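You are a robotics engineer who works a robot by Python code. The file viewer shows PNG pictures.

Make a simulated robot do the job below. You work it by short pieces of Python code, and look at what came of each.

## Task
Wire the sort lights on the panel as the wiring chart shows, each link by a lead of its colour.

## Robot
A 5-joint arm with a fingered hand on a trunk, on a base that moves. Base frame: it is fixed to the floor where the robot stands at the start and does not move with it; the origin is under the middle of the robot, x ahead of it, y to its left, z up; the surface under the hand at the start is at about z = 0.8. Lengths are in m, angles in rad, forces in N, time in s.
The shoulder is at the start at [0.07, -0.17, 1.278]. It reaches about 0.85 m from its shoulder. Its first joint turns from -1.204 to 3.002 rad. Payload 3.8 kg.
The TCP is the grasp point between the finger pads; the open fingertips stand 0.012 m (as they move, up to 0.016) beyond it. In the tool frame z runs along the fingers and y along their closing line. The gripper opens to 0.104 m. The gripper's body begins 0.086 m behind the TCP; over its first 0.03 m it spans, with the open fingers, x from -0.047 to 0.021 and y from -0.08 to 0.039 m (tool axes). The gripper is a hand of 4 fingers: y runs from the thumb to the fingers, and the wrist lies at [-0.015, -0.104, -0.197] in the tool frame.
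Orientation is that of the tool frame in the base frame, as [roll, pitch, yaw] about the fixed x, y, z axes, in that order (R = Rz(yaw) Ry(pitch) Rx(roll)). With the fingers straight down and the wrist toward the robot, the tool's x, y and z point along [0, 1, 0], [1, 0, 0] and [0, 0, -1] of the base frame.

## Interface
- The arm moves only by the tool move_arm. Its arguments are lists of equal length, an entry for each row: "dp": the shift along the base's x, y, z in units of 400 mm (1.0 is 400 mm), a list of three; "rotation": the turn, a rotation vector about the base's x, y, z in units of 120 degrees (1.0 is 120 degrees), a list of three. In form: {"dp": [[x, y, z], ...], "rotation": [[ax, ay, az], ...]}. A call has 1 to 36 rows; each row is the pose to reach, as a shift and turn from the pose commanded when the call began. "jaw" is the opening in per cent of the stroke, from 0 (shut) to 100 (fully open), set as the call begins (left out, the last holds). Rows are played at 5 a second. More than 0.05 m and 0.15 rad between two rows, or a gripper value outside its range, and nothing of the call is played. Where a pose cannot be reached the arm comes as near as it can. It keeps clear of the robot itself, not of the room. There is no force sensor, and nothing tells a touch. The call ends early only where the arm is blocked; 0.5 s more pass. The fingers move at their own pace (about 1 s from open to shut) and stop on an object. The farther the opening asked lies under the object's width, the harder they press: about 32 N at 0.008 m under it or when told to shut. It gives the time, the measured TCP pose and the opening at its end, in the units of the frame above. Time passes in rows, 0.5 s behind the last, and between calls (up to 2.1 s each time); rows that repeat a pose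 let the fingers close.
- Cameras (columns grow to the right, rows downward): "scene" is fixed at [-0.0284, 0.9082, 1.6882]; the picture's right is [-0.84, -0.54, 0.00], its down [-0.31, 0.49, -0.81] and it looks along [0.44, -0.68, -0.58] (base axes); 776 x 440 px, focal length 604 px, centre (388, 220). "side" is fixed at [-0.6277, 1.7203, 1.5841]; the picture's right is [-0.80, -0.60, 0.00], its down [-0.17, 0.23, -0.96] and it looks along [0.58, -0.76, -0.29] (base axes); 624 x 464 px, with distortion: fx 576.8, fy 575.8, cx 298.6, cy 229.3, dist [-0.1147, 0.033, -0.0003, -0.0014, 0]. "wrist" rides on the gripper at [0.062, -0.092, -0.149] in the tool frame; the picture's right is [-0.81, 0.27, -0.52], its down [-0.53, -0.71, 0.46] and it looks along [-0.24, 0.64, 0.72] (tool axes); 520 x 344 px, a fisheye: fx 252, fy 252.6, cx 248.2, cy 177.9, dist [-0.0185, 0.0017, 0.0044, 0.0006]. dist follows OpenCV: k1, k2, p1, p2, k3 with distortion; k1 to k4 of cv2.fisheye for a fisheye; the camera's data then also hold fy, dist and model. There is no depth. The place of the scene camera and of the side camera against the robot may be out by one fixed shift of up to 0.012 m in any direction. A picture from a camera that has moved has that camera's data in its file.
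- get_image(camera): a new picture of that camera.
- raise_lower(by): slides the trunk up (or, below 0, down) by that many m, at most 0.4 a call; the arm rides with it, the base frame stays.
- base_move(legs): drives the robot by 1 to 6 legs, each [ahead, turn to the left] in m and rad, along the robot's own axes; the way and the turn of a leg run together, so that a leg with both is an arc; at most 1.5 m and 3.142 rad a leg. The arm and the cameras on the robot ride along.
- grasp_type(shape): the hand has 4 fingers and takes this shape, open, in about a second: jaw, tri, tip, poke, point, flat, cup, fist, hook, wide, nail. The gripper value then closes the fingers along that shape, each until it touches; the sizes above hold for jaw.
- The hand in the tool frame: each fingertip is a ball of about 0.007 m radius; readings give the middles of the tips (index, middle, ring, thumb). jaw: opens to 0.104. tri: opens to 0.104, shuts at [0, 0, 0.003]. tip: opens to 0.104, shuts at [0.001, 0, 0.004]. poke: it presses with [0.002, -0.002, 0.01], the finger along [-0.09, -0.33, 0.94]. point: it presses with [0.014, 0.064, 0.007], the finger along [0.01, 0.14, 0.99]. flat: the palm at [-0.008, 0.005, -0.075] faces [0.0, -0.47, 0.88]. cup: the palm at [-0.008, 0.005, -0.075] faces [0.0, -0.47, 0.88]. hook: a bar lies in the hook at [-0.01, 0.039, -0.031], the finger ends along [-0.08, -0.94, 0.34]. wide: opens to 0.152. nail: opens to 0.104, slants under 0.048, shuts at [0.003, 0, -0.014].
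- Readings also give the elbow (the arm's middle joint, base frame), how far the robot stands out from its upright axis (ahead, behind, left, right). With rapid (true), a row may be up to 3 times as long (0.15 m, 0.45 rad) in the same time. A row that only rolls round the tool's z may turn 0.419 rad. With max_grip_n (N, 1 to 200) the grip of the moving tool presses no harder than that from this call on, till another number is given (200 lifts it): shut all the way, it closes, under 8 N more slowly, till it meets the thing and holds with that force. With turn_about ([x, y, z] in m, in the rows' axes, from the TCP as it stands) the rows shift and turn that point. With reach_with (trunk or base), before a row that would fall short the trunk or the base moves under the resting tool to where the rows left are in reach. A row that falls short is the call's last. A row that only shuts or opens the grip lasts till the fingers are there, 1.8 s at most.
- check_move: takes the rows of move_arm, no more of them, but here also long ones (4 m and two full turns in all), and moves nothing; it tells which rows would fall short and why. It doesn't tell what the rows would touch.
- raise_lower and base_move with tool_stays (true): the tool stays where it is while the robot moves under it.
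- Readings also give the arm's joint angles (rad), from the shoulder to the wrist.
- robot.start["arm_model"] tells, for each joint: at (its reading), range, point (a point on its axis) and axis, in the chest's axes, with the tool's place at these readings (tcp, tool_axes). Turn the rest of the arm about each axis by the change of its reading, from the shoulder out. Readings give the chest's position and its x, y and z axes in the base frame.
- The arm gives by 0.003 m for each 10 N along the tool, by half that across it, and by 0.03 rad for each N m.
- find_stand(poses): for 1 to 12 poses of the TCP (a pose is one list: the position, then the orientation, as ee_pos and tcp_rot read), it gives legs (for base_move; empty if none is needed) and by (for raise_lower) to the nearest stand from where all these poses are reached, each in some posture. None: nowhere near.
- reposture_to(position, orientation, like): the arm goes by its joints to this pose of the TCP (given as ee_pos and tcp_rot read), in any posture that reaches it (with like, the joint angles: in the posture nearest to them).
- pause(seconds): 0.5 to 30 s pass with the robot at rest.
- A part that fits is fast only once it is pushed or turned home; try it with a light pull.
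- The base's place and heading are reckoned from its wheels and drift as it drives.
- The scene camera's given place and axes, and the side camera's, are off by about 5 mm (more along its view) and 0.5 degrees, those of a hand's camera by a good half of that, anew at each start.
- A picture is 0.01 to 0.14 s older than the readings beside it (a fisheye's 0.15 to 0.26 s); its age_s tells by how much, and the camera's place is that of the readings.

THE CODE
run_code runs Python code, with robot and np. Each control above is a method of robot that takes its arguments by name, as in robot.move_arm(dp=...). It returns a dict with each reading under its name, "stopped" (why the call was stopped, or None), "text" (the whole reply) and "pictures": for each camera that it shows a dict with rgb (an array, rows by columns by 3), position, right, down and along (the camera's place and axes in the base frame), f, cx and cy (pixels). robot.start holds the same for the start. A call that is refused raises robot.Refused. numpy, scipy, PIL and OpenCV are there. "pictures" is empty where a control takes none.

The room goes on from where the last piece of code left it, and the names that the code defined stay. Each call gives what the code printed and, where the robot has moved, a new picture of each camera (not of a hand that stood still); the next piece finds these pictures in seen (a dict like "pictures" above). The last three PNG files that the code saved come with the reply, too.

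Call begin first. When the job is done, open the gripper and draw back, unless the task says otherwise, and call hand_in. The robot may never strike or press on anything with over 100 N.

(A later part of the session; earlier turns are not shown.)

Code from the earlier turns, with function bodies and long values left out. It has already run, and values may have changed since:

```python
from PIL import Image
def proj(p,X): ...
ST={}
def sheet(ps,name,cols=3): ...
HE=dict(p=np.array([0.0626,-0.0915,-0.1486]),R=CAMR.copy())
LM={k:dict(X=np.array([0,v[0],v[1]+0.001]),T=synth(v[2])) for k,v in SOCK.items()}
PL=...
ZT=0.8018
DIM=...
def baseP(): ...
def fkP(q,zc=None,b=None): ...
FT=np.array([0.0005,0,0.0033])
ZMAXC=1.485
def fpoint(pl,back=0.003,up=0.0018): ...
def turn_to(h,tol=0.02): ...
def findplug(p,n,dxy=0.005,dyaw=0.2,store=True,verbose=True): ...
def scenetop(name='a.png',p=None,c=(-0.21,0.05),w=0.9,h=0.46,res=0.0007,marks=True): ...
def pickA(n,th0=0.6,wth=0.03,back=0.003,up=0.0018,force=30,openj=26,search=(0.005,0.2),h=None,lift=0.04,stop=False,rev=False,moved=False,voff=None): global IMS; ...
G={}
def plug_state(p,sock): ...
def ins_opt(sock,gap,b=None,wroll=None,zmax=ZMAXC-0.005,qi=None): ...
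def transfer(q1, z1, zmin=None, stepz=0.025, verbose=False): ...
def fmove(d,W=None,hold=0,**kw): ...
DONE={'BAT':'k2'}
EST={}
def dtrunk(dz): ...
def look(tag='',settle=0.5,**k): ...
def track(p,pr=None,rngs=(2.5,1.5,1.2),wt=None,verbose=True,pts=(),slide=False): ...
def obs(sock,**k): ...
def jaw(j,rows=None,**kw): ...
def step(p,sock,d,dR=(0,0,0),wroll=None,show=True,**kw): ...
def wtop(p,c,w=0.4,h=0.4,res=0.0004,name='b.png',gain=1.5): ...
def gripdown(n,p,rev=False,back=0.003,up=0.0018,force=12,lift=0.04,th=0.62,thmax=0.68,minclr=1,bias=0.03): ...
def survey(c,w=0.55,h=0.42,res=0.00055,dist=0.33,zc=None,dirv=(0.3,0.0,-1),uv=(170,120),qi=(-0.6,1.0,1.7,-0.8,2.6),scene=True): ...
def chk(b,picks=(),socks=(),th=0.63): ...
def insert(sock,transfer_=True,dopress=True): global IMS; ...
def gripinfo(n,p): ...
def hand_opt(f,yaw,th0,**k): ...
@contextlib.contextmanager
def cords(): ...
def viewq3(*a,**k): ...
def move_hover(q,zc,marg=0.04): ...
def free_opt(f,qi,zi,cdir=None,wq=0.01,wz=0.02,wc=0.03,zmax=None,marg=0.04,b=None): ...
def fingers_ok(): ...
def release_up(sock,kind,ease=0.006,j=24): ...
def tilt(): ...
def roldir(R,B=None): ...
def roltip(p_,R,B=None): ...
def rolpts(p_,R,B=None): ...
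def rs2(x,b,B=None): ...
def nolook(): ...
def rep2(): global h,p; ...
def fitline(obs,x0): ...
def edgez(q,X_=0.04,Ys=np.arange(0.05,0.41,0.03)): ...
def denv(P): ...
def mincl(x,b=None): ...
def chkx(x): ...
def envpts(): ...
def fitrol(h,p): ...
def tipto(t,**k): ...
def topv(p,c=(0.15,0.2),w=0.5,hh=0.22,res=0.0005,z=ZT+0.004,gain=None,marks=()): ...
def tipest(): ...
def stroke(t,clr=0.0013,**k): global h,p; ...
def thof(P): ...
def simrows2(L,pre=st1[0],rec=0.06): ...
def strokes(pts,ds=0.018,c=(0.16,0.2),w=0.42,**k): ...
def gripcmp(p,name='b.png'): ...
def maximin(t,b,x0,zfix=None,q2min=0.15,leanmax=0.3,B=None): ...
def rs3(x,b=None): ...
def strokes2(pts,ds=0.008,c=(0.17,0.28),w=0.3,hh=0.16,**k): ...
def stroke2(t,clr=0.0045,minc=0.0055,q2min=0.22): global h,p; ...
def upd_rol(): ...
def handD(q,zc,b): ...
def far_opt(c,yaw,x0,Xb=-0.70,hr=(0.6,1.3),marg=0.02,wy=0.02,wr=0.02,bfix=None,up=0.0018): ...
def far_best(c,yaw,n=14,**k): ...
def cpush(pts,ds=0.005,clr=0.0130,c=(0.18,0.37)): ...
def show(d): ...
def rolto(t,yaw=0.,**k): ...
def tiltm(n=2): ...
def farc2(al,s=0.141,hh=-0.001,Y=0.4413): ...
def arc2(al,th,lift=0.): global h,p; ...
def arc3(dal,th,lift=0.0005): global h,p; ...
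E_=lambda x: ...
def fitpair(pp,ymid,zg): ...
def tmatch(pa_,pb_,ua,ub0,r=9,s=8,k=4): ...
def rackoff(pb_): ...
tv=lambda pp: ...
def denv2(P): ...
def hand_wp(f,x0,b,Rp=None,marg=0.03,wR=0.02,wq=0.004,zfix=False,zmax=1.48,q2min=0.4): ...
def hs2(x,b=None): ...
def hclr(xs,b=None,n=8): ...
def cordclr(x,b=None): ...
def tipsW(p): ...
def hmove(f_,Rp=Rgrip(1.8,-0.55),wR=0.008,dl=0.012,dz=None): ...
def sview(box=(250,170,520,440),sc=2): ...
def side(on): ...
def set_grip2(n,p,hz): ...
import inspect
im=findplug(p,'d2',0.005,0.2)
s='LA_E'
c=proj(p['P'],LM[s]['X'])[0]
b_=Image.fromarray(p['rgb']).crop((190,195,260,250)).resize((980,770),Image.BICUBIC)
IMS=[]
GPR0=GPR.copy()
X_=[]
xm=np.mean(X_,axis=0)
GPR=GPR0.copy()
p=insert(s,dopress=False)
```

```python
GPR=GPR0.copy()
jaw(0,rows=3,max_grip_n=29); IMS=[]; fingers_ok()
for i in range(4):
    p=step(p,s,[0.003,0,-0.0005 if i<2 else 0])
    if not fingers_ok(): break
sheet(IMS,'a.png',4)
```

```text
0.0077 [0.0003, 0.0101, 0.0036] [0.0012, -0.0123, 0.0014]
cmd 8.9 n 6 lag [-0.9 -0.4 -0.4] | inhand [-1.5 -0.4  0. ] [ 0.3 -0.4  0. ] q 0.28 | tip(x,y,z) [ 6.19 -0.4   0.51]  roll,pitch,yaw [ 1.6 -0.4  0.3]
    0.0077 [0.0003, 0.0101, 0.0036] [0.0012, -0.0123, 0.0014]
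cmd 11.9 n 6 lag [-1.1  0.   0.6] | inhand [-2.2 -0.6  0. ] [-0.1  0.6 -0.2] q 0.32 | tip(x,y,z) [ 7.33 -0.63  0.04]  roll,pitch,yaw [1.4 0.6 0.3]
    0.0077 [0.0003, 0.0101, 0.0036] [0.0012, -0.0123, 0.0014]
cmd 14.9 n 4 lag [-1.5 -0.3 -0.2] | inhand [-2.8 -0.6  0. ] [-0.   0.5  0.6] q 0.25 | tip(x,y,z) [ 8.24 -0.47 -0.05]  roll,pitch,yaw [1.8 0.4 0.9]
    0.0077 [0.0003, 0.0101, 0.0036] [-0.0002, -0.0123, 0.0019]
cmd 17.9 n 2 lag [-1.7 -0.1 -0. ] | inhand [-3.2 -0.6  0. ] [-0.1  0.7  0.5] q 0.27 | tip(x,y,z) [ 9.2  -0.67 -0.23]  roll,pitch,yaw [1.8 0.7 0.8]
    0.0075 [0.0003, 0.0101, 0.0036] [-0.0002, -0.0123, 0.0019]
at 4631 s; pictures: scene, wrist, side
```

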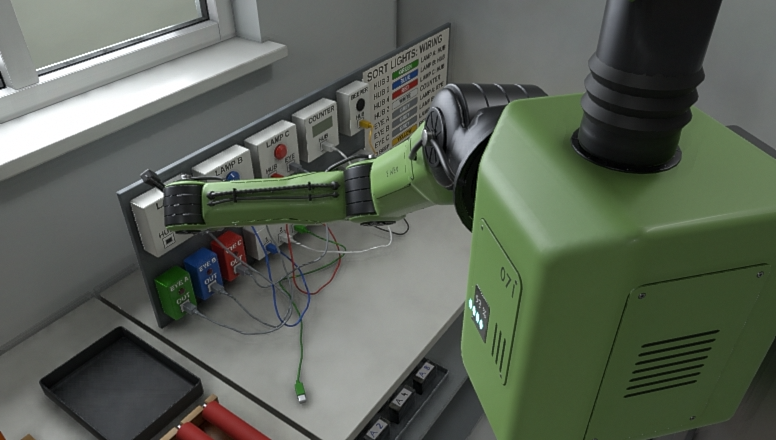

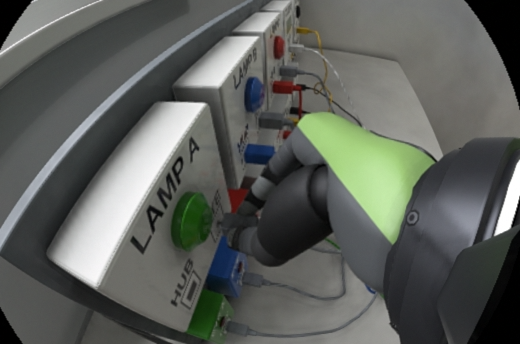

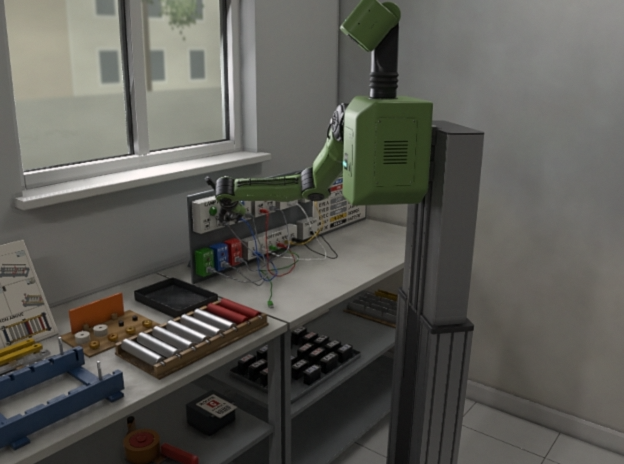

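```python
IMS=[]
for i in range(3):
    p=step(p,s,[0.002,0,0])
    ok=fingers_ok()
    if not ok or plug_state(p,s)[0][0]>0.0122: break
sheet(IMS,'a.png',3)
```

```text
cmd 19.9 n 3 lag [1.4 0.4 0.1] | inhand [-2.8 -0.3  0. ] [0.  0.6 0.8] q 0.40 | tip(x,y,z) [12.97  0.11 -0.06]  roll,pitch,yaw [2.  0.6 1. ]
    0.0075 [0.0003, 0.0101, 0.0036] [0.0005, -0.0122, 0.002]
at 4632 s; pictures: scene, wrist, side, a.png
```

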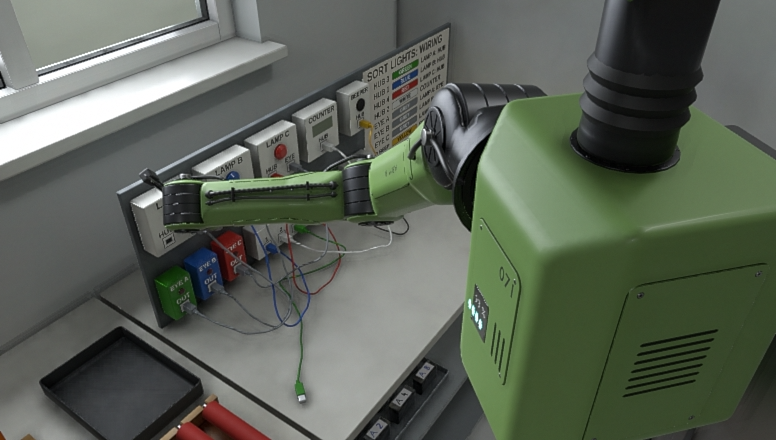

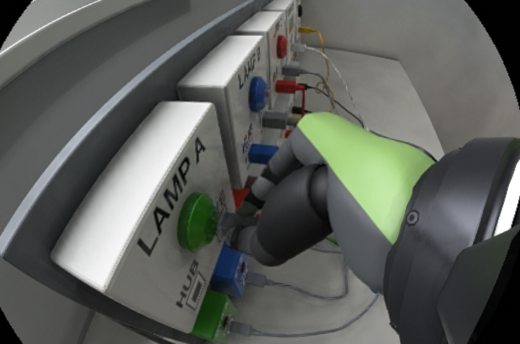

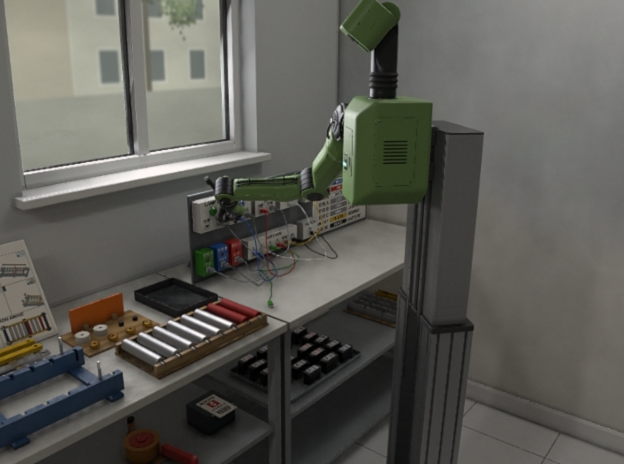

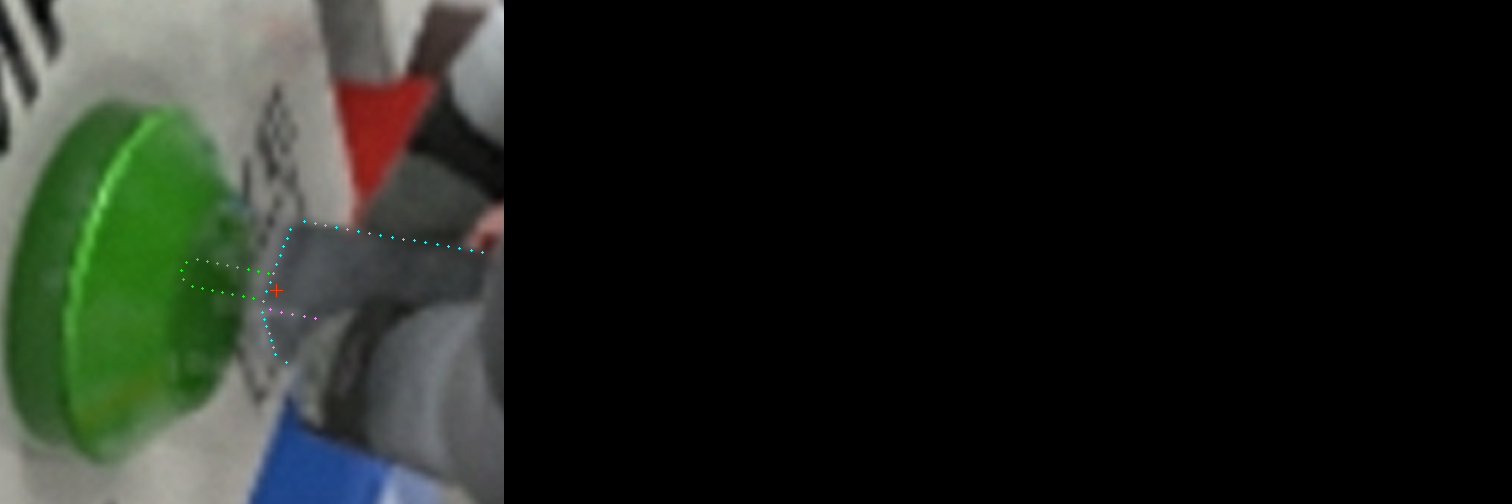

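```python
IMS=[]
p=step(p,s,[0.0015,0,0]); fingers_ok()
p=release_up(s,'j',0.005); sheet(IMS,'a.png',3)
```

```text
cmd 21.4 n 5 lag [-1.1  0.2  0.2] | inhand [-3.1 -0.2  0. ] [0.1 0.5 0.7] q 0.41 | tip(x,y,z) [13.07  0.32  0.22]  roll,pitch,yaw [2.2 0.5 0.9]
    0.0075 [0.0003, 0.0101, 0.0036] [0.0005, -0.0122, 0.002]
loc n=11 med=0.07 max=0.16 dcam [ 0.7 -0.1 -0.3] seg [-0.8452 -0.0375 -0.0939]
seat LA_E depth 13.3 of 14.0 (gap 0.7) yz [0.1 0.1] rpy [7.5 0.4 0.2] q 0.38
th 0.66 q [-0.02  0.9   1.6  -1.74  2.6 ]
at 4638 s; pictures: scene, wrist, side, a.png
```

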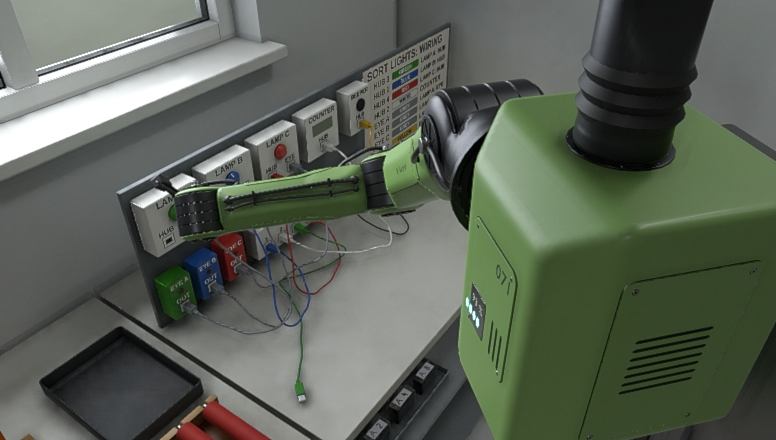

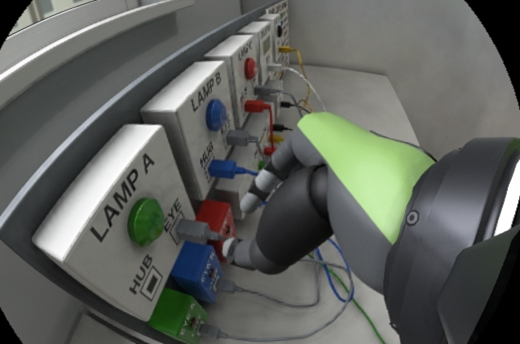

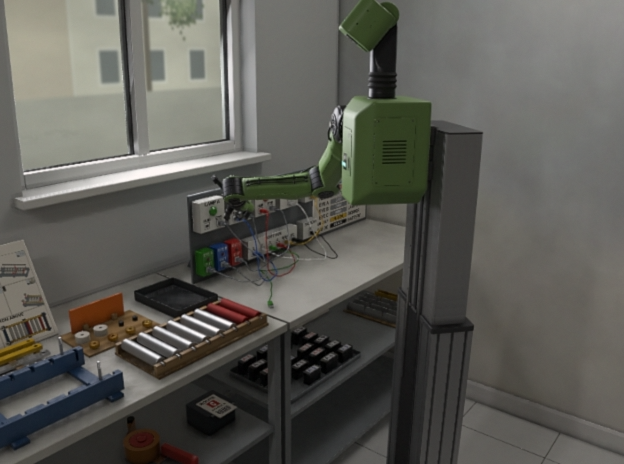

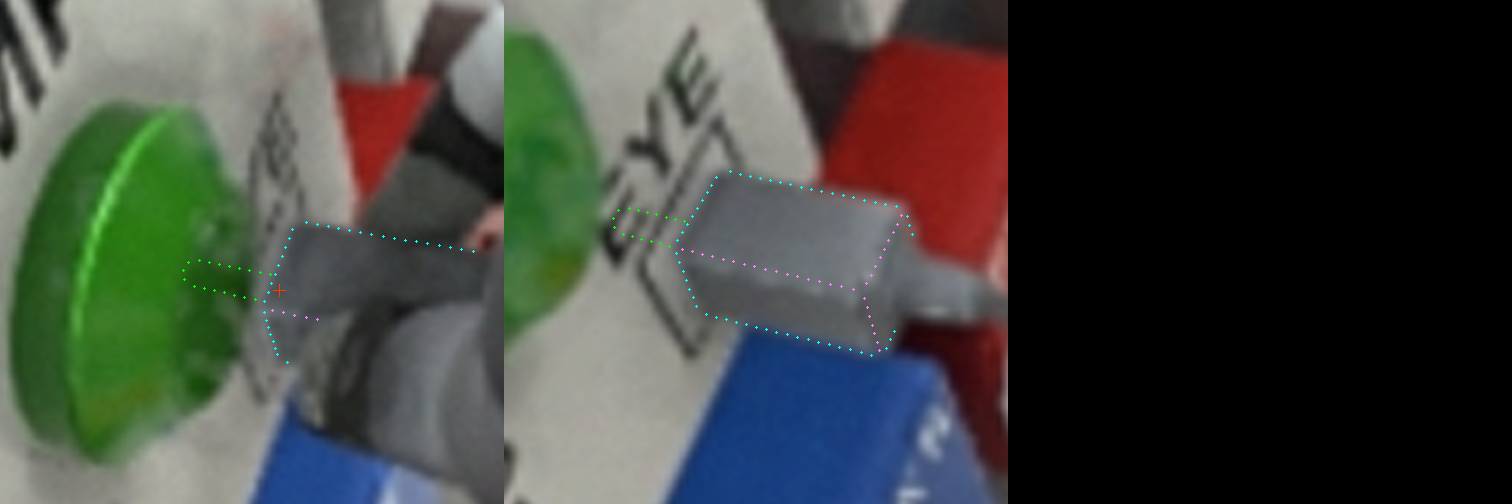

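```python
print(DONE); 
try: DONE.append('LA_E') if isinstance(DONE,list) else print(type(DONE))
except Exception as e: print(e)
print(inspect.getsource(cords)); print(DIM['r'])
PL.pop('d2',None); print(PL)
fmove([-0.04,0,0.01]); fmove([-0.05,0,0.0]); fmove([-0.05,0,0.0])
p=look(); im=findplug(p,'g1',0.008,0.3); sheet([im],'c.png',1)
wtop(p,[-0.2,0.25],0.5,0.42,0.0005); scenetop()
```

```text
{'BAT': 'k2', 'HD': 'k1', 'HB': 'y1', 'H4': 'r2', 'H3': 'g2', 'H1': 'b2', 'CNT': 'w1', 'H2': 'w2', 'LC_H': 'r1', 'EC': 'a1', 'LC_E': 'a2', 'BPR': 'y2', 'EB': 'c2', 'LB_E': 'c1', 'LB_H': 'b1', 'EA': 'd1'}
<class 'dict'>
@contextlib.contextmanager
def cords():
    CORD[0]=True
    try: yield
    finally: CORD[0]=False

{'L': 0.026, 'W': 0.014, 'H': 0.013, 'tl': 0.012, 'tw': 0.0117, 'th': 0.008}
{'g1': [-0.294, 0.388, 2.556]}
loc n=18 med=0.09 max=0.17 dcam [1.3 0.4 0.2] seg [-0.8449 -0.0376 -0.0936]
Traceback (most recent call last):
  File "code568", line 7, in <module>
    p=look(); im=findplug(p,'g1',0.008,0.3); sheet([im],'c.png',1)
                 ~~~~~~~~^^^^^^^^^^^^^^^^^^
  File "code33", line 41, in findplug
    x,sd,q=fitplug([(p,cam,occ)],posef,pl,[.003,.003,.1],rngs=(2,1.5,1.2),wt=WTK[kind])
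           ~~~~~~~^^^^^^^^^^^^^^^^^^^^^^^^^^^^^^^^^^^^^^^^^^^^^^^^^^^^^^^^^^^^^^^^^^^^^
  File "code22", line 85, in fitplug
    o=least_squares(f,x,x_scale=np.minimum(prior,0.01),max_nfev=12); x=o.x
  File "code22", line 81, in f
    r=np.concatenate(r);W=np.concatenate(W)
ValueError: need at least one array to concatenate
at 4642 s; pictures: scene, wrist, side
```

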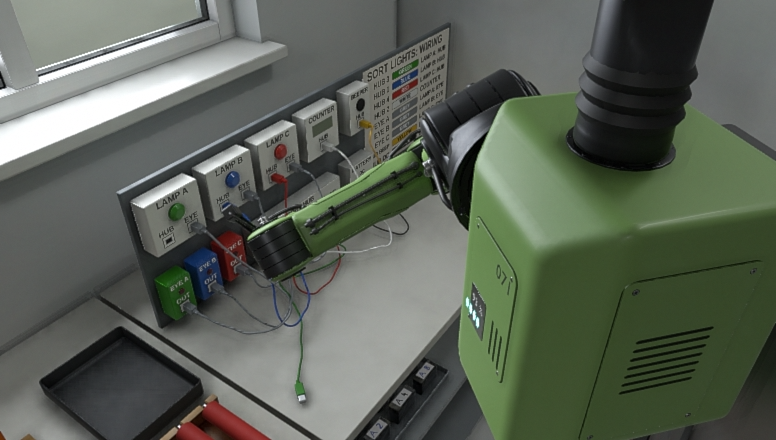

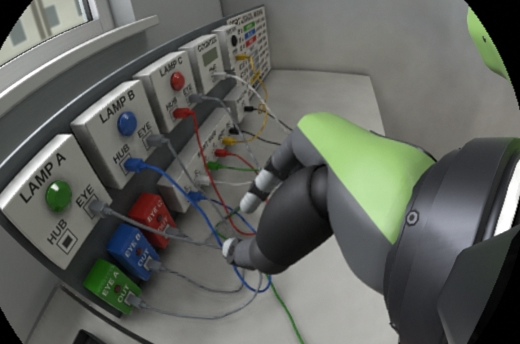

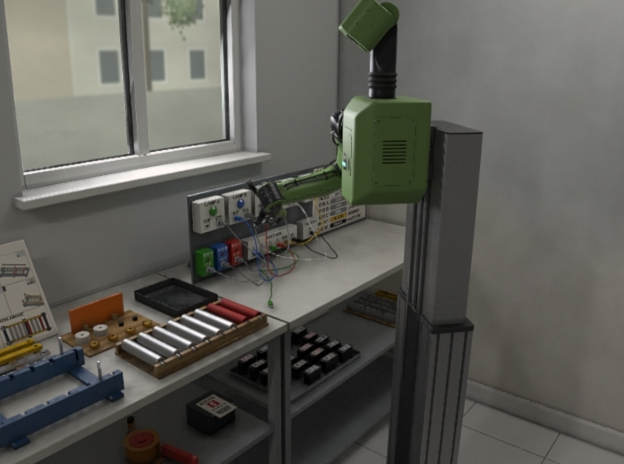

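```python
DONE['LA_E']='d2'
p=survey([-0.25,0.32],w=0.5,h=0.42,res=0.0005,dist=0.36,zc=1.47)
im=findplug(p,'g1',0.008,0.3); sheet([im],'c.png',1)
```

```text
view q [-1.1   0.82  2.09 -0.81  2.95] tcp [-0.412  0.334  0.938] cam [-0.412  0.322  1.123] pix [175. 125.] [(0.112, 'tip'), (0.173, 'tip'), (0.768, 'upper')]
  path [(0.11, 'tip'), (0.117, 'tip')] ends (0.147, 'tip') (0.172, 'tip')
loc n=3 med=0.06 max=0.08 dcam [0.2 0.3 0.5] seg [-0.8448 -0.0376 -0.0935]
g1 [-0.2933  0.3864  2.4951] moved [ 0.7 -1.6 -3.5] score 9.6 q 0.51
at 4647 s; pictures: scene, wrist, side, a.png, b.png, c.png
```

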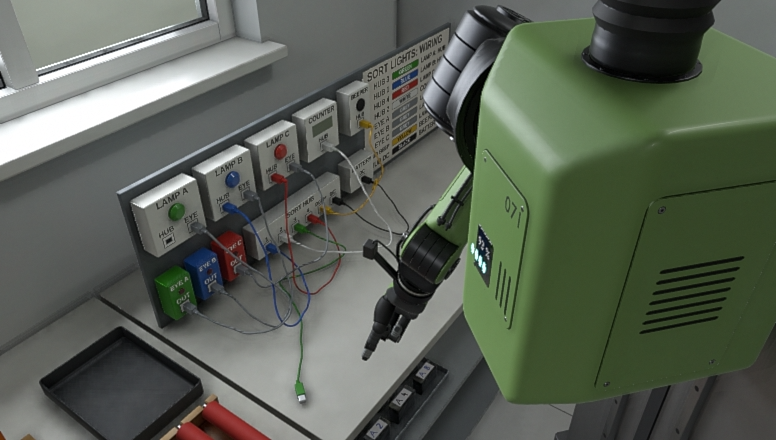

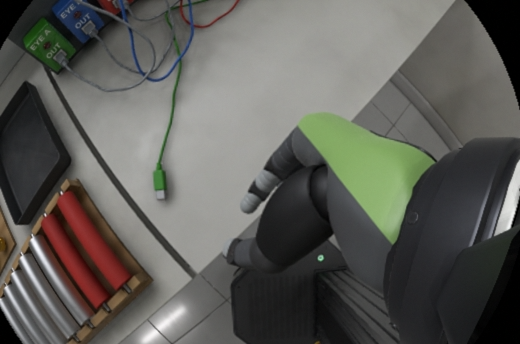

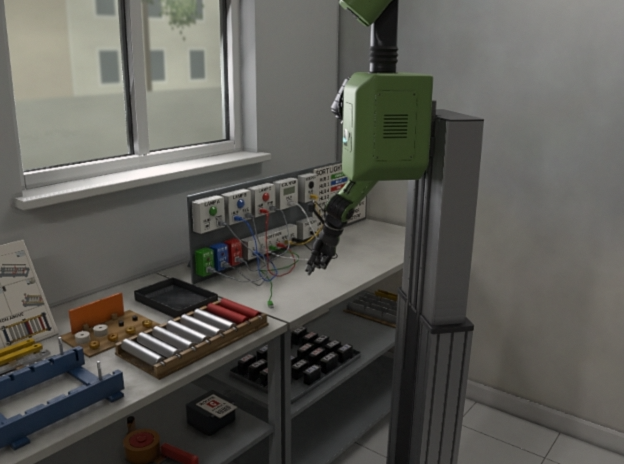

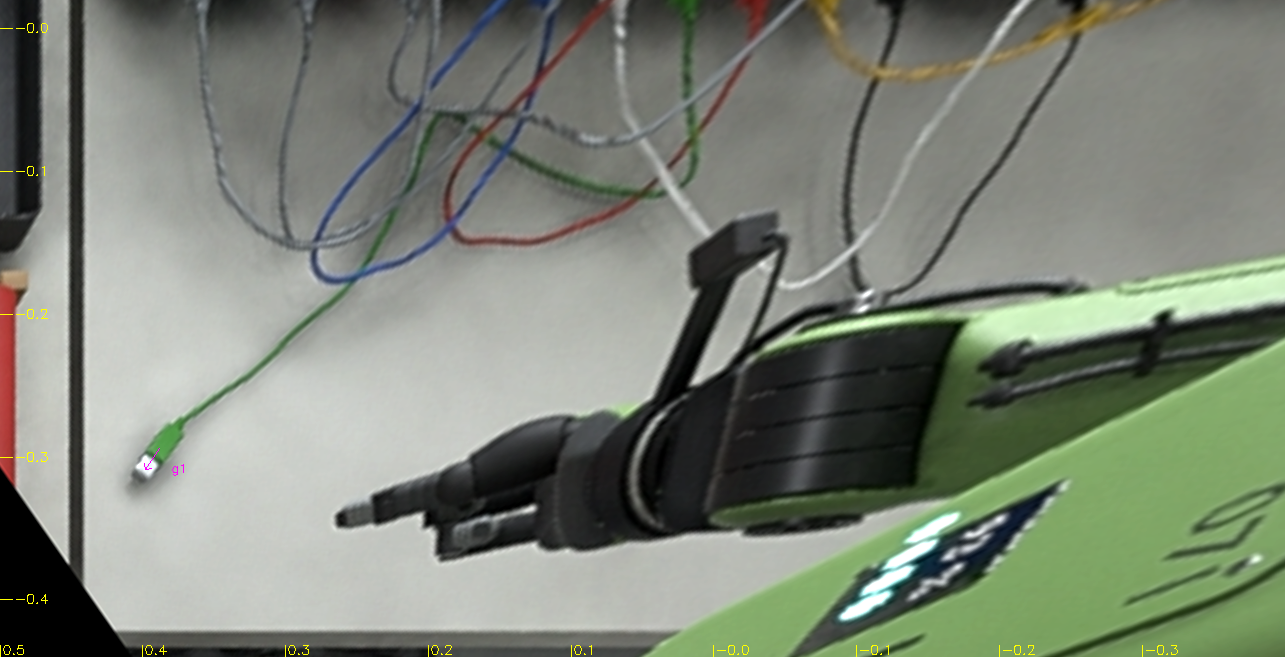

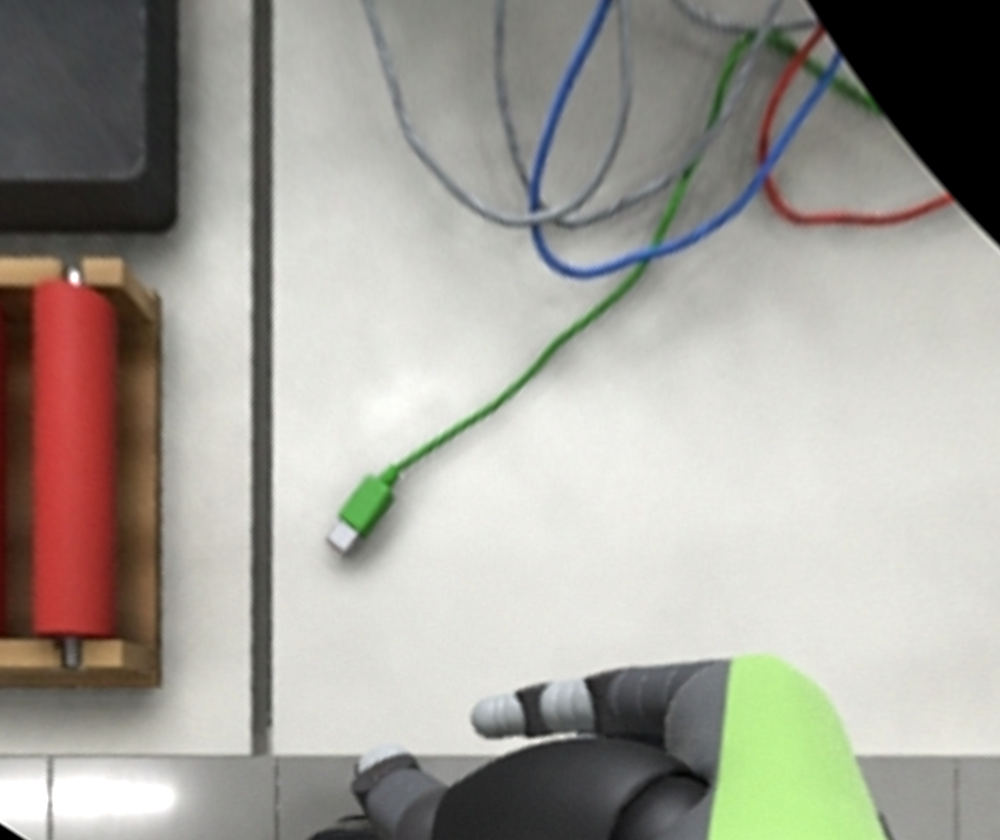

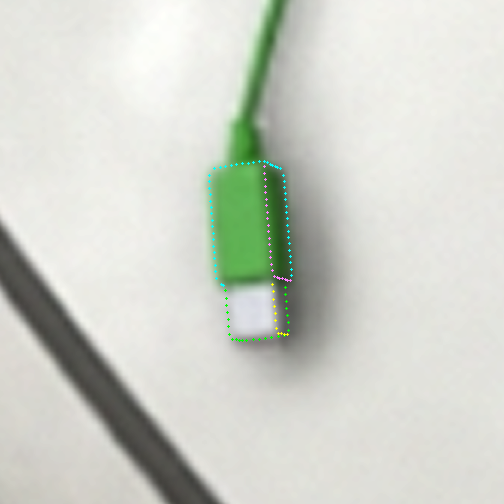

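```python
PL['g1']=[-0.2933,0.3868,2.51]
b=baseP(); print(b)
for hh in (0.85,0.95,1.0,1.05,1.1,1.2):
    chk([b[0],b[1],hh],picks=('g1',),socks=('LA_H',) if hh<1.06 else ())
for hh in (1.0,1.1):
    h=hand_opt(fpoint(PL['g1']),PL['g1'][2]+0.03,0.63,wth=0.02,zmax=ZMAXC-0.04,b=[b[0],b[1],hh])
    pp,R=fkP(h['q'],h['zc'],[b[0],b[1],hh]); print('wrist',(pp+R@[-0.015,-0.104,-0.197]).round(3),'cam',(pp+R@HE['p']).round(3),'camdir',(R@HE['R'])[:,2].round(2),'ring',(pp+R@[-0.025,0,-0.06]).round(3))
```

```text
[-0.7834  0.4574  0.8463]
stand [-0.78  0.46  0.85]
   g1 q [-0.99  1.39  1.47  0.68  1.67] zc 1.259 err [-0. -0.  0.] dyaw -0.00 th 0.63 roll -0.00 [(10, 'table')] [(0.032, 'palm2'), (0.184, 'fore'), (0.833, 'upper')]
   LA_H q [ 0.23  0.9   1.67 -1.96  2.39] zc 1.307 err [-0.  -0.1  0. ] dyaw 0.00 th 0.63 roll 0.00
   LA_H q [ 0.44  0.9   1.5  -1.96  2.19] zc 1.269 err [-0.3 -0.5  0. ] dyaw 0.01 th 0.55 roll 0.02
stand [-0.78  0.46  0.95]
   g1 q [-1.    1.27  1.37  0.73  1.62] zc 1.285 err [-0. -0.  0.] dyaw -0.00 th 0.63 roll -0.00 [(10, 'table')] [(0.032, 'palm2'), (0.184, 'fore'), (0.851, 'upper')]
   LA_H q [ 0.02  0.85  1.43 -1.66  2.63] zc 1.436 err [-0. -0.  0.] dyaw 0.00 th 0.63 roll 0.00
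   LA_H q [ 0.19  0.84  1.21 -1.59  2.46] zc 1.435 err [-0. -0.  0.] dyaw 0.00 th 0.55 roll 0.00
stand [-0.78  0.46  1.  ]
   g1 q [-1.    1.21  1.31  0.76  1.6 ] zc 1.297 err [-0. -0.  0.] dyaw -0.00 th 0.63 roll -0.00 [(10, 'table')] [(0.032, 'palm2'), (0.184, 'fore'), (0.861, 'upper')]
   LA_H q [-0.04  0.83  1.32 -1.55  2.7 ] zc 1.477 err [ 0.  0. -0.] dyaw -0.00 th 0.63 roll -0.00
   LA_H q [ 0.15  0.82  1.07 -1.46  2.53] zc 1.481 err [ 0.  0. -0.] dyaw -0.00 th 0.55 roll -0.00
stand [-0.78  0.46  1.05]
   g1 q [-1.    1.15  1.25  0.8   1.58] zc 1.308 err [-0. -0.  0.] dyaw -0.00 th 0.63 roll -0.00 [(10, 'table')] [(0.032, 'palm2'), (0.184, 'fore'), (0.871, 'upper')]
   LA_H q [-0.09  0.85  1.29 -1.53  2.77] zc 1.485 err [ 0.3  0.7 -0.7] dyaw -0.01 th 0.65 roll -0.03
   LA_H q [ 0.1   0.84  1.04 -1.46  2.59] zc 1.485 err [ 0.6  0.8 -0.7] dyaw -0.01 th 0.57 roll -0.04
stand [-0.78  0.46  1.1 ]
   g1 q [-1.    1.09  1.19  0.83  1.56] zc 1.319 err [-0. -0.  0.] dyaw -0.00 th 0.63 roll -0.00 [(10, 'table')] [(0.032, 'palm2'), (0.184, 'fore'), (0.883, 'upper')]
stand [-0.78  0.46  1.2 ]
   g1 q [-0.98  0.98  1.05  0.92  1.53] zc 1.338 err [-0.  0.  0.] dyaw -0.00 th 0.63 roll -0.00 [(10, 'table')] [(0.032, 'palm2'), (0.184, 'fore'), (0.907, 'fore')]
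wrist [-0.242  0.225  0.963] cam [-0.308  0.284  0.968] camdir [ 0.17  0.66 -0.73] ring [-0.243  0.352  0.846]
wrist [-0.242  0.225  0.963] cam [-0.308  0.284  0.968] camdir [ 0.17  0.66 -0.73] ring [-0.243  0.352  0.846]
at 4647 s; pictures: none, as the robot has not moved
```

```python
turn_to(0.93); EST.clear(); print(baseP())
q=viewq3([-0.12,0.28,ZT+0.08],0.38,(0.6,0,-1),uv=(170,120),qi=list(ST['q']),zc=ST['cp'][2],marg=0.07); move_hover(q,ST['cp'][2],marg=0.05); p=look(); print(baseP())
p=pickA('g1',th0=0.63,stop=True); print(p['ok'],ST['q'])
```

```text
[-0.7808  0.4592  0.9323]
view q [-1.1   1.08  2.18 -1.3   2.95] tcp [-0.326  0.317  0.987] cam [-0.361  0.382  1.157] pix [169. 121.] [(0.171, 'tip'), (0.145, 'tip'), (0.812, 'upper')]
  path [(0.121, 'tip'), (0.145, 'tip')] ends (0.164, 'tip') (0.145, 'tip')
loc n=14 med=0.12 max=0.39 dcam [-0.5  0.2  1.3] seg [-0.8453 -0.0377 -0.0926]
[-0.7817  0.4575  0.9331]
pick g1 q [-0.99  1.27  1.39  0.7   1.63] zc 1.286 err [-0. -0.  0.] dyaw -0.00 th 0.63 roll -0.00
  path [(0.119, 'tip'), (0.078, 'tip')] ends (0.147, 'tip') (0.098, 'ring')
localize: too few 2
g1 [-0.2937  0.3847  2.4936] moved [-0.4 -2.1 -0.9] score 9.7 q 0.60
False [-0.979  1.257  1.299  0.761  1.627]
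at 4657 s; pictures: scene, wrist, side, a.png
```

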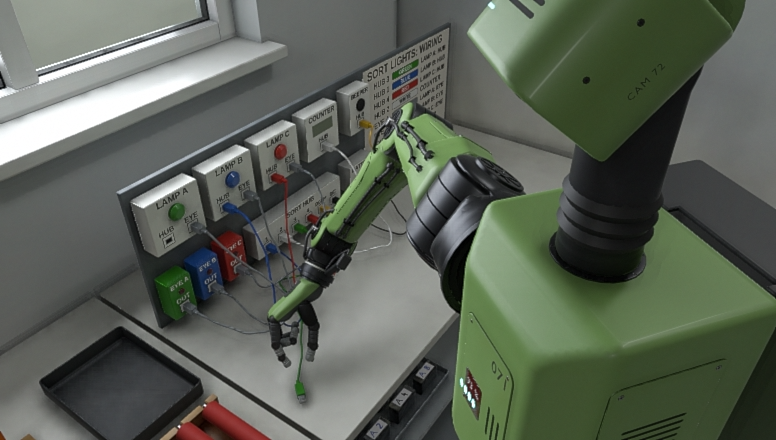

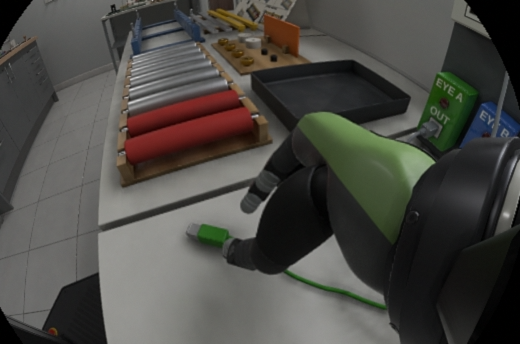

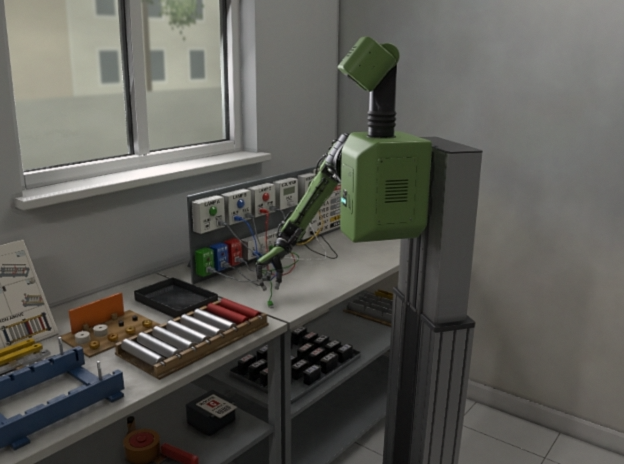

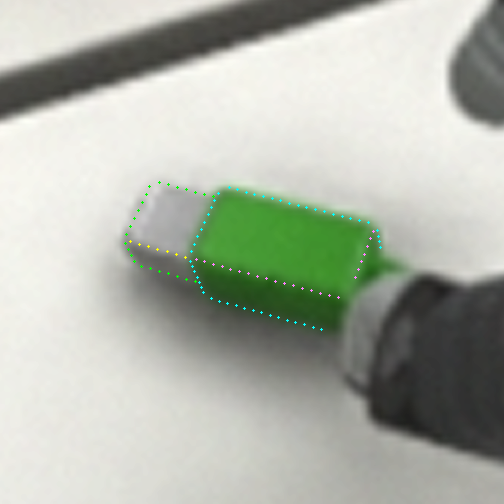

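```python
p=gripdown('g1',p,th=0.64,lift=0.025); gripinfo('g1',p); fingers_ok()
```

```text
replan q [-1.    1.27  1.38  0.73  1.63] zc 1.282 err [-0. -0.  0.] dyaw -0.00 th 0.64 roll -0.00
clear [(10, 'table')]
localize: too few 2
  align d [0.4 0.3 0. ] dR [ 0. -0. -2.] dz 0.0 left [ 0. -0.  0.]
localize: too few 2
err(along,left,up) [ 0.2  0.3 20.3] dyaw 0.001 th 0.64 roll -0.000
localize: too few 1
g1 [-0.2933  0.3847  2.4965] moved [ 0.3 -0.   0.2] score 0.0 q 0.49
err(along,left,up) [ 0.5  0.6 -0.1] dyaw -0.001 th 0.64 roll -0.000
grip 0.0091 [0.0006, 0.0118, 0.0041] [0.0013, -0.0122, 0.0029]
localize: too few 1
g1 [-0.2948  0.3838  2.4686] moved [-1.5 -0.9 -1.6] score 6.0 q 0.48
localize: too few 2
grip 0.0091
grip: pinch in plug frame [-3.1 -1.1  1.7] yaw in hand -0.059 q 0.54
  inhand d(mm) [-0.1  0.  -0. ] rot(deg r,p,y) [-0.1  1.   0. ] q 0.61
skew 0.059 pinch [-3.1 -1.1  1.8] th 0.66
    0.0091 [0.0006, 0.0118, 0.0041] [0.0013, -0.0122, 0.0029]
at 4667 s; pictures: scene, wrist, side, a.png, g.png
```

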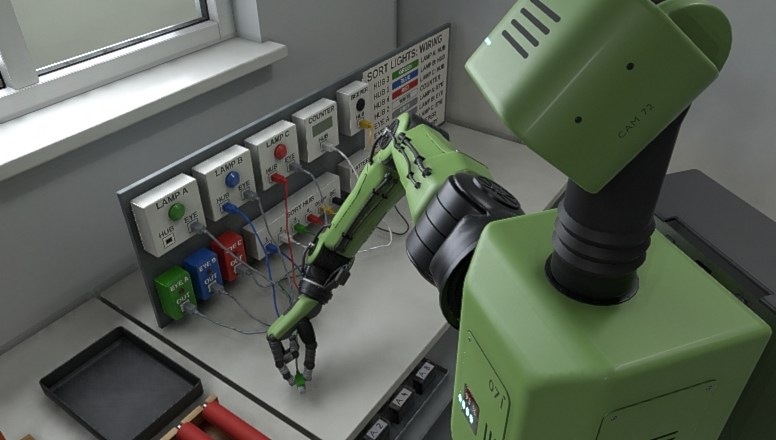

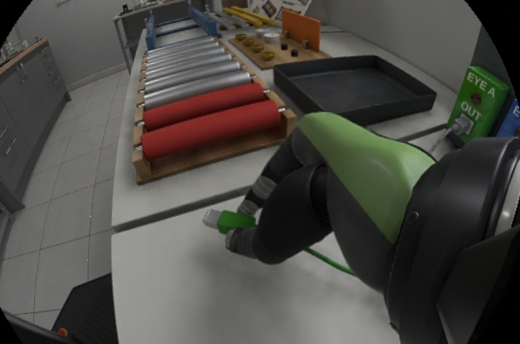

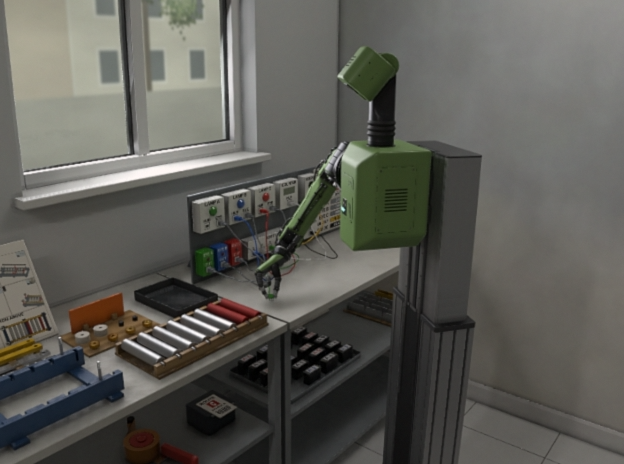

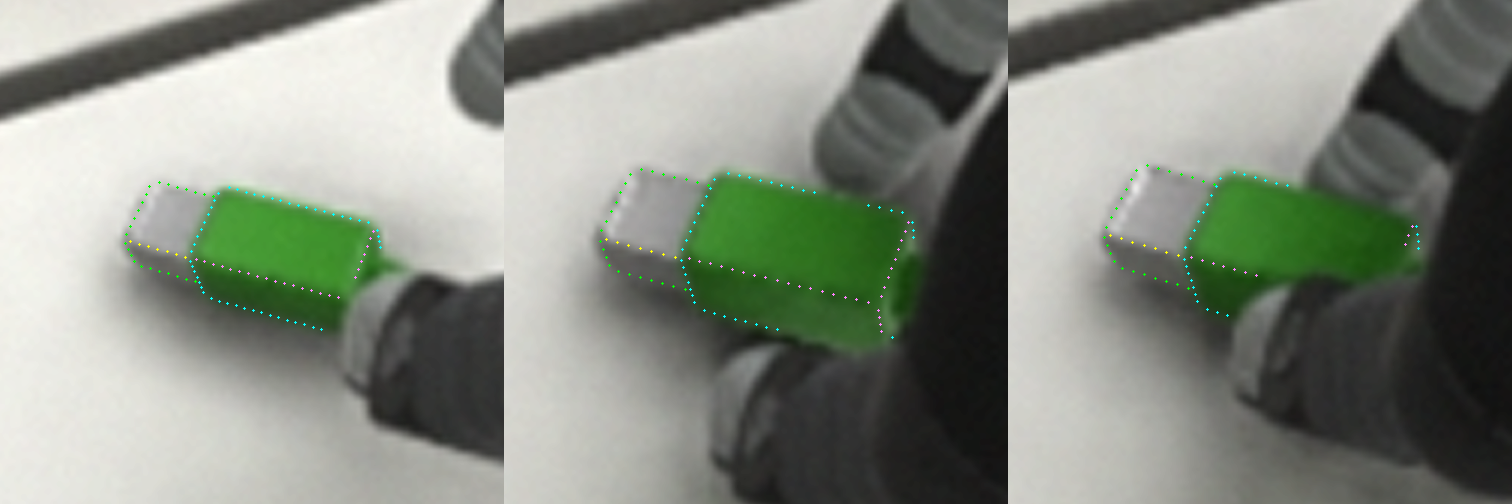

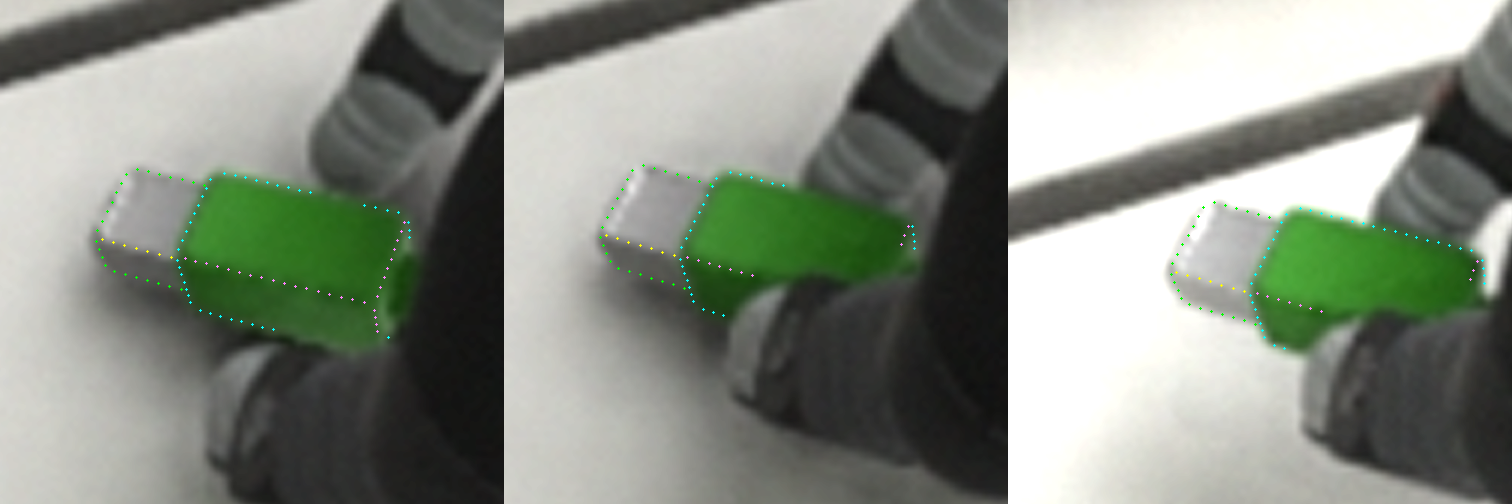

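```python
jaw(0,rows=2,max_grip_n=18); dtrunk(0.03)
q1,z1=free_opt(np.array([-0.36,0.27,0.865]),ST['q'],ST['cp'][2],cdir=np.array([0.6,-0.8,0])); 
q2,z2=free_opt(np.array([-0.40,0.12,0.865]),q1,z1,cdir=np.array([0.1,-1,0]))
transfer(q1,z1); transfer(q2,z2)
p=look(); IMS=[track(p)]; sheet(IMS,'c.png',1); scenetop(); print(ST['r']['grip_width'])
```

```text
f [-0.36  0.27  0.86] q [-1.1   1.04  1.24  0.77  1.64] zc 1.390 err [ 0.  0. -0.] cord [ 0.6 -0.8  0. ] hand [-0.49  0.4  -0.78]
f [-0.4   0.12  0.86] q [-1.1   0.83  0.85  0.88  1.95] zc 1.414 err [-0.  0. -0.] cord [ 0.12 -0.99  0.06] hand [-0.4   0.52 -0.75]
localize: too few 0
  inhand d(mm) [ 0.4 -0.4  0.1] rot(deg r,p,y) [0.4 2.7 0.7] q 0.56
0.0122
at 4681 s; pictures: scene, wrist, side, c.png, a.png
```

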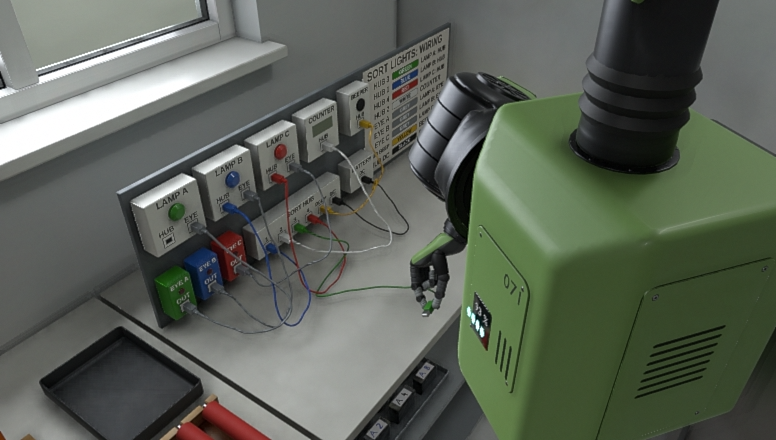

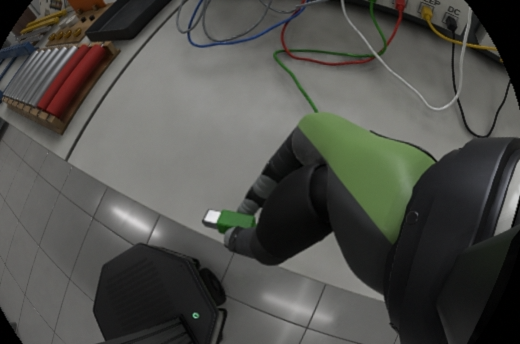

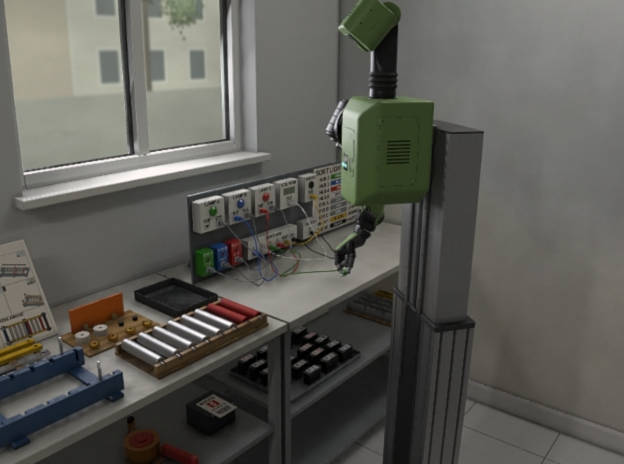

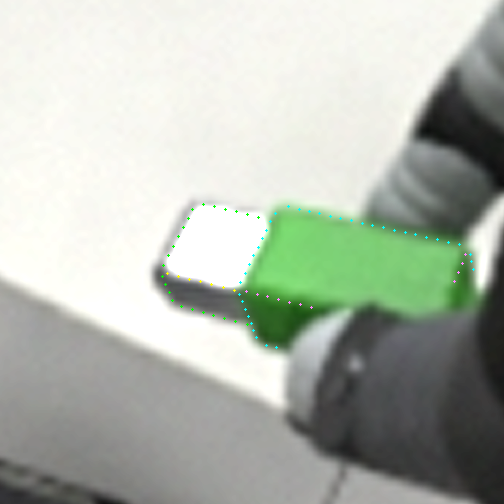

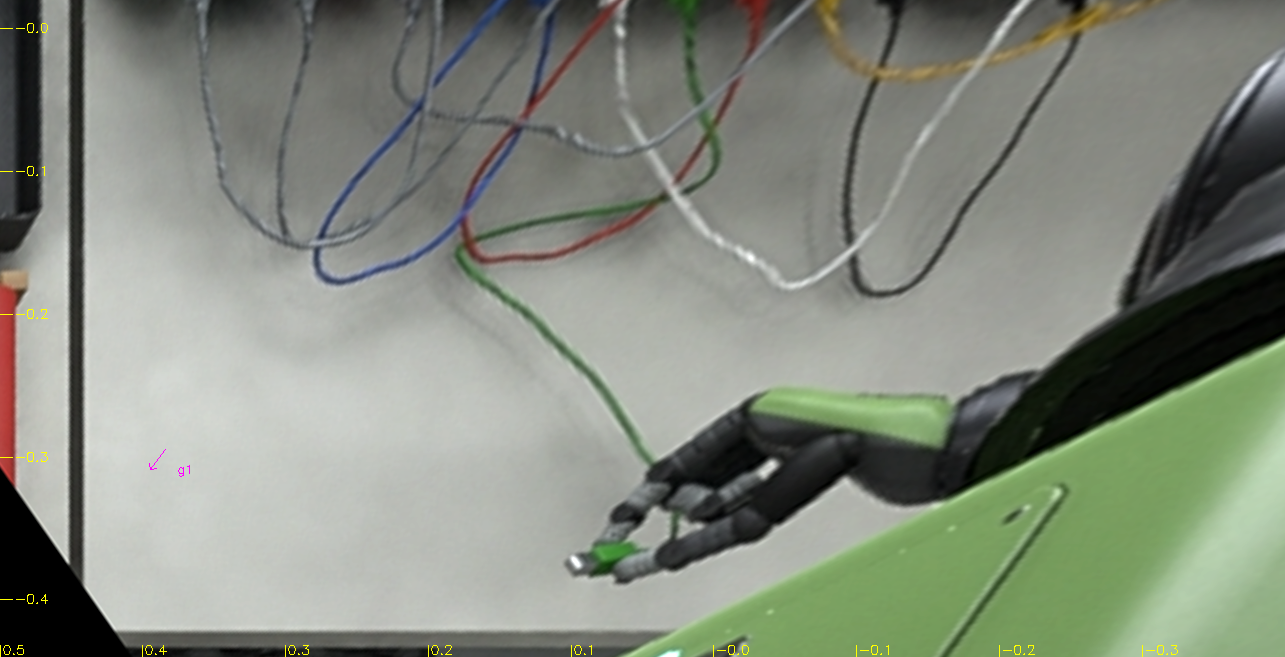

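```python
q1,z1=free_opt(np.array([-0.37,0.15,0.95]),ST['q'],1.47,cdir=np.array([-0.6,-0.8,0]))
q2,z2=free_opt(np.array([-0.30,0.22,1.0]),q1,z1,cdir=np.array([-0.95,-0.3,0]))
q3,z3=free_opt(np.array([-0.24,0.33,1.03]),q2,z2,cdir=np.array([-1,0,0]))
q4,z4=ins_opt('LA_H',0.1)
def pathinfo(qa,za,qb,zb):
    for t in np.linspace(0,1,5):
        pp,R=fkP(qa+(qb-qa)*t,za+(zb-za)*t); print('   ',(pp+R@FT).round(3),(R@-G['R'][:,0]).round(2))
pathinfo(ST['q'],ST['cp'][2],q1,z1); pathinfo(q1,z1,q2,z2); pathinfo(q2,z2,q3,z3); pathinfo(q3,z3,q4,z4)
```

```text
f [-0.37  0.15  0.95] q [-1.07  0.82  0.86  0.89  2.78] zc 1.485 err [-0. -0. -0.] cord [-0.52 -0.85 -0.06] hand [-0.16  0.88 -0.45]
f [-0.3   0.22  1.  ] q [-0.83  0.84  0.65  1.25  2.95] zc 1.485 err [-0. -1. -2.] cord [-0.54 -0.75 -0.37] hand [-0.12  0.99 -0.11]
f [-0.24  0.33  1.03] q [-0.42  0.75  0.46  1.46  2.95] zc 1.485 err [ 0. -0. -2.] cord [-0.47 -0.52 -0.72] hand [-0.09  0.96  0.26]
ins LA_H q [-0.25  0.89  1.86 -1.85  2.82] zc 1.415 err [-0. -0. -0.] [0. 0. 0.] [(0.217, 'ring'), (0.143, 'thumb'), (0.915, 'upper')]
    [-0.4    0.119  0.865] [ 0.14 -0.99  0.08]
    [-0.394  0.129  0.887] [-0.03 -1.    0.02]
    [-0.387  0.137  0.908] [-0.2  -0.98 -0.03]
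    [-0.379  0.144  0.929] [-0.36 -0.93 -0.05]
    [-0.37  0.15  0.95] [-0.52 -0.85 -0.06]
    [-0.37  0.15  0.95] [-0.52 -0.85 -0.06]
    [-0.351  0.169  0.959] [-0.53 -0.84 -0.14]
    [-0.332  0.187  0.97 ] [-0.54 -0.81 -0.22]
    [-0.316  0.204  0.983] [-0.54 -0.78 -0.3 ]
    [-0.3    0.219  0.998] [-0.54 -0.75 -0.37]
    [-0.3    0.219  0.998] [-0.54 -0.75 -0.37]
    [-0.284  0.247  1.003] [-0.53 -0.7  -0.47]
    [-0.268  0.275  1.009] [-0.52 -0.65 -0.56]
    [-0.254  0.302  1.017] [-0.5  -0.59 -0.64]
    [-0.24   0.33   1.028] [-0.47 -0.52 -0.72]
    [-0.24   0.33   1.028] [-0.47 -0.52 -0.72]
    [-0.131  0.395  0.95 ] [-0.64 -0.58 -0.51]
    [-0.069  0.423  0.925] [-0.81 -0.5  -0.29]
    [-0.066  0.417  0.951] [-0.95 -0.3  -0.11]
    [-0.129  0.384  1.019] [-1. -0.  0.]
at 4681 s; pictures: none, as the robot has not moved
```

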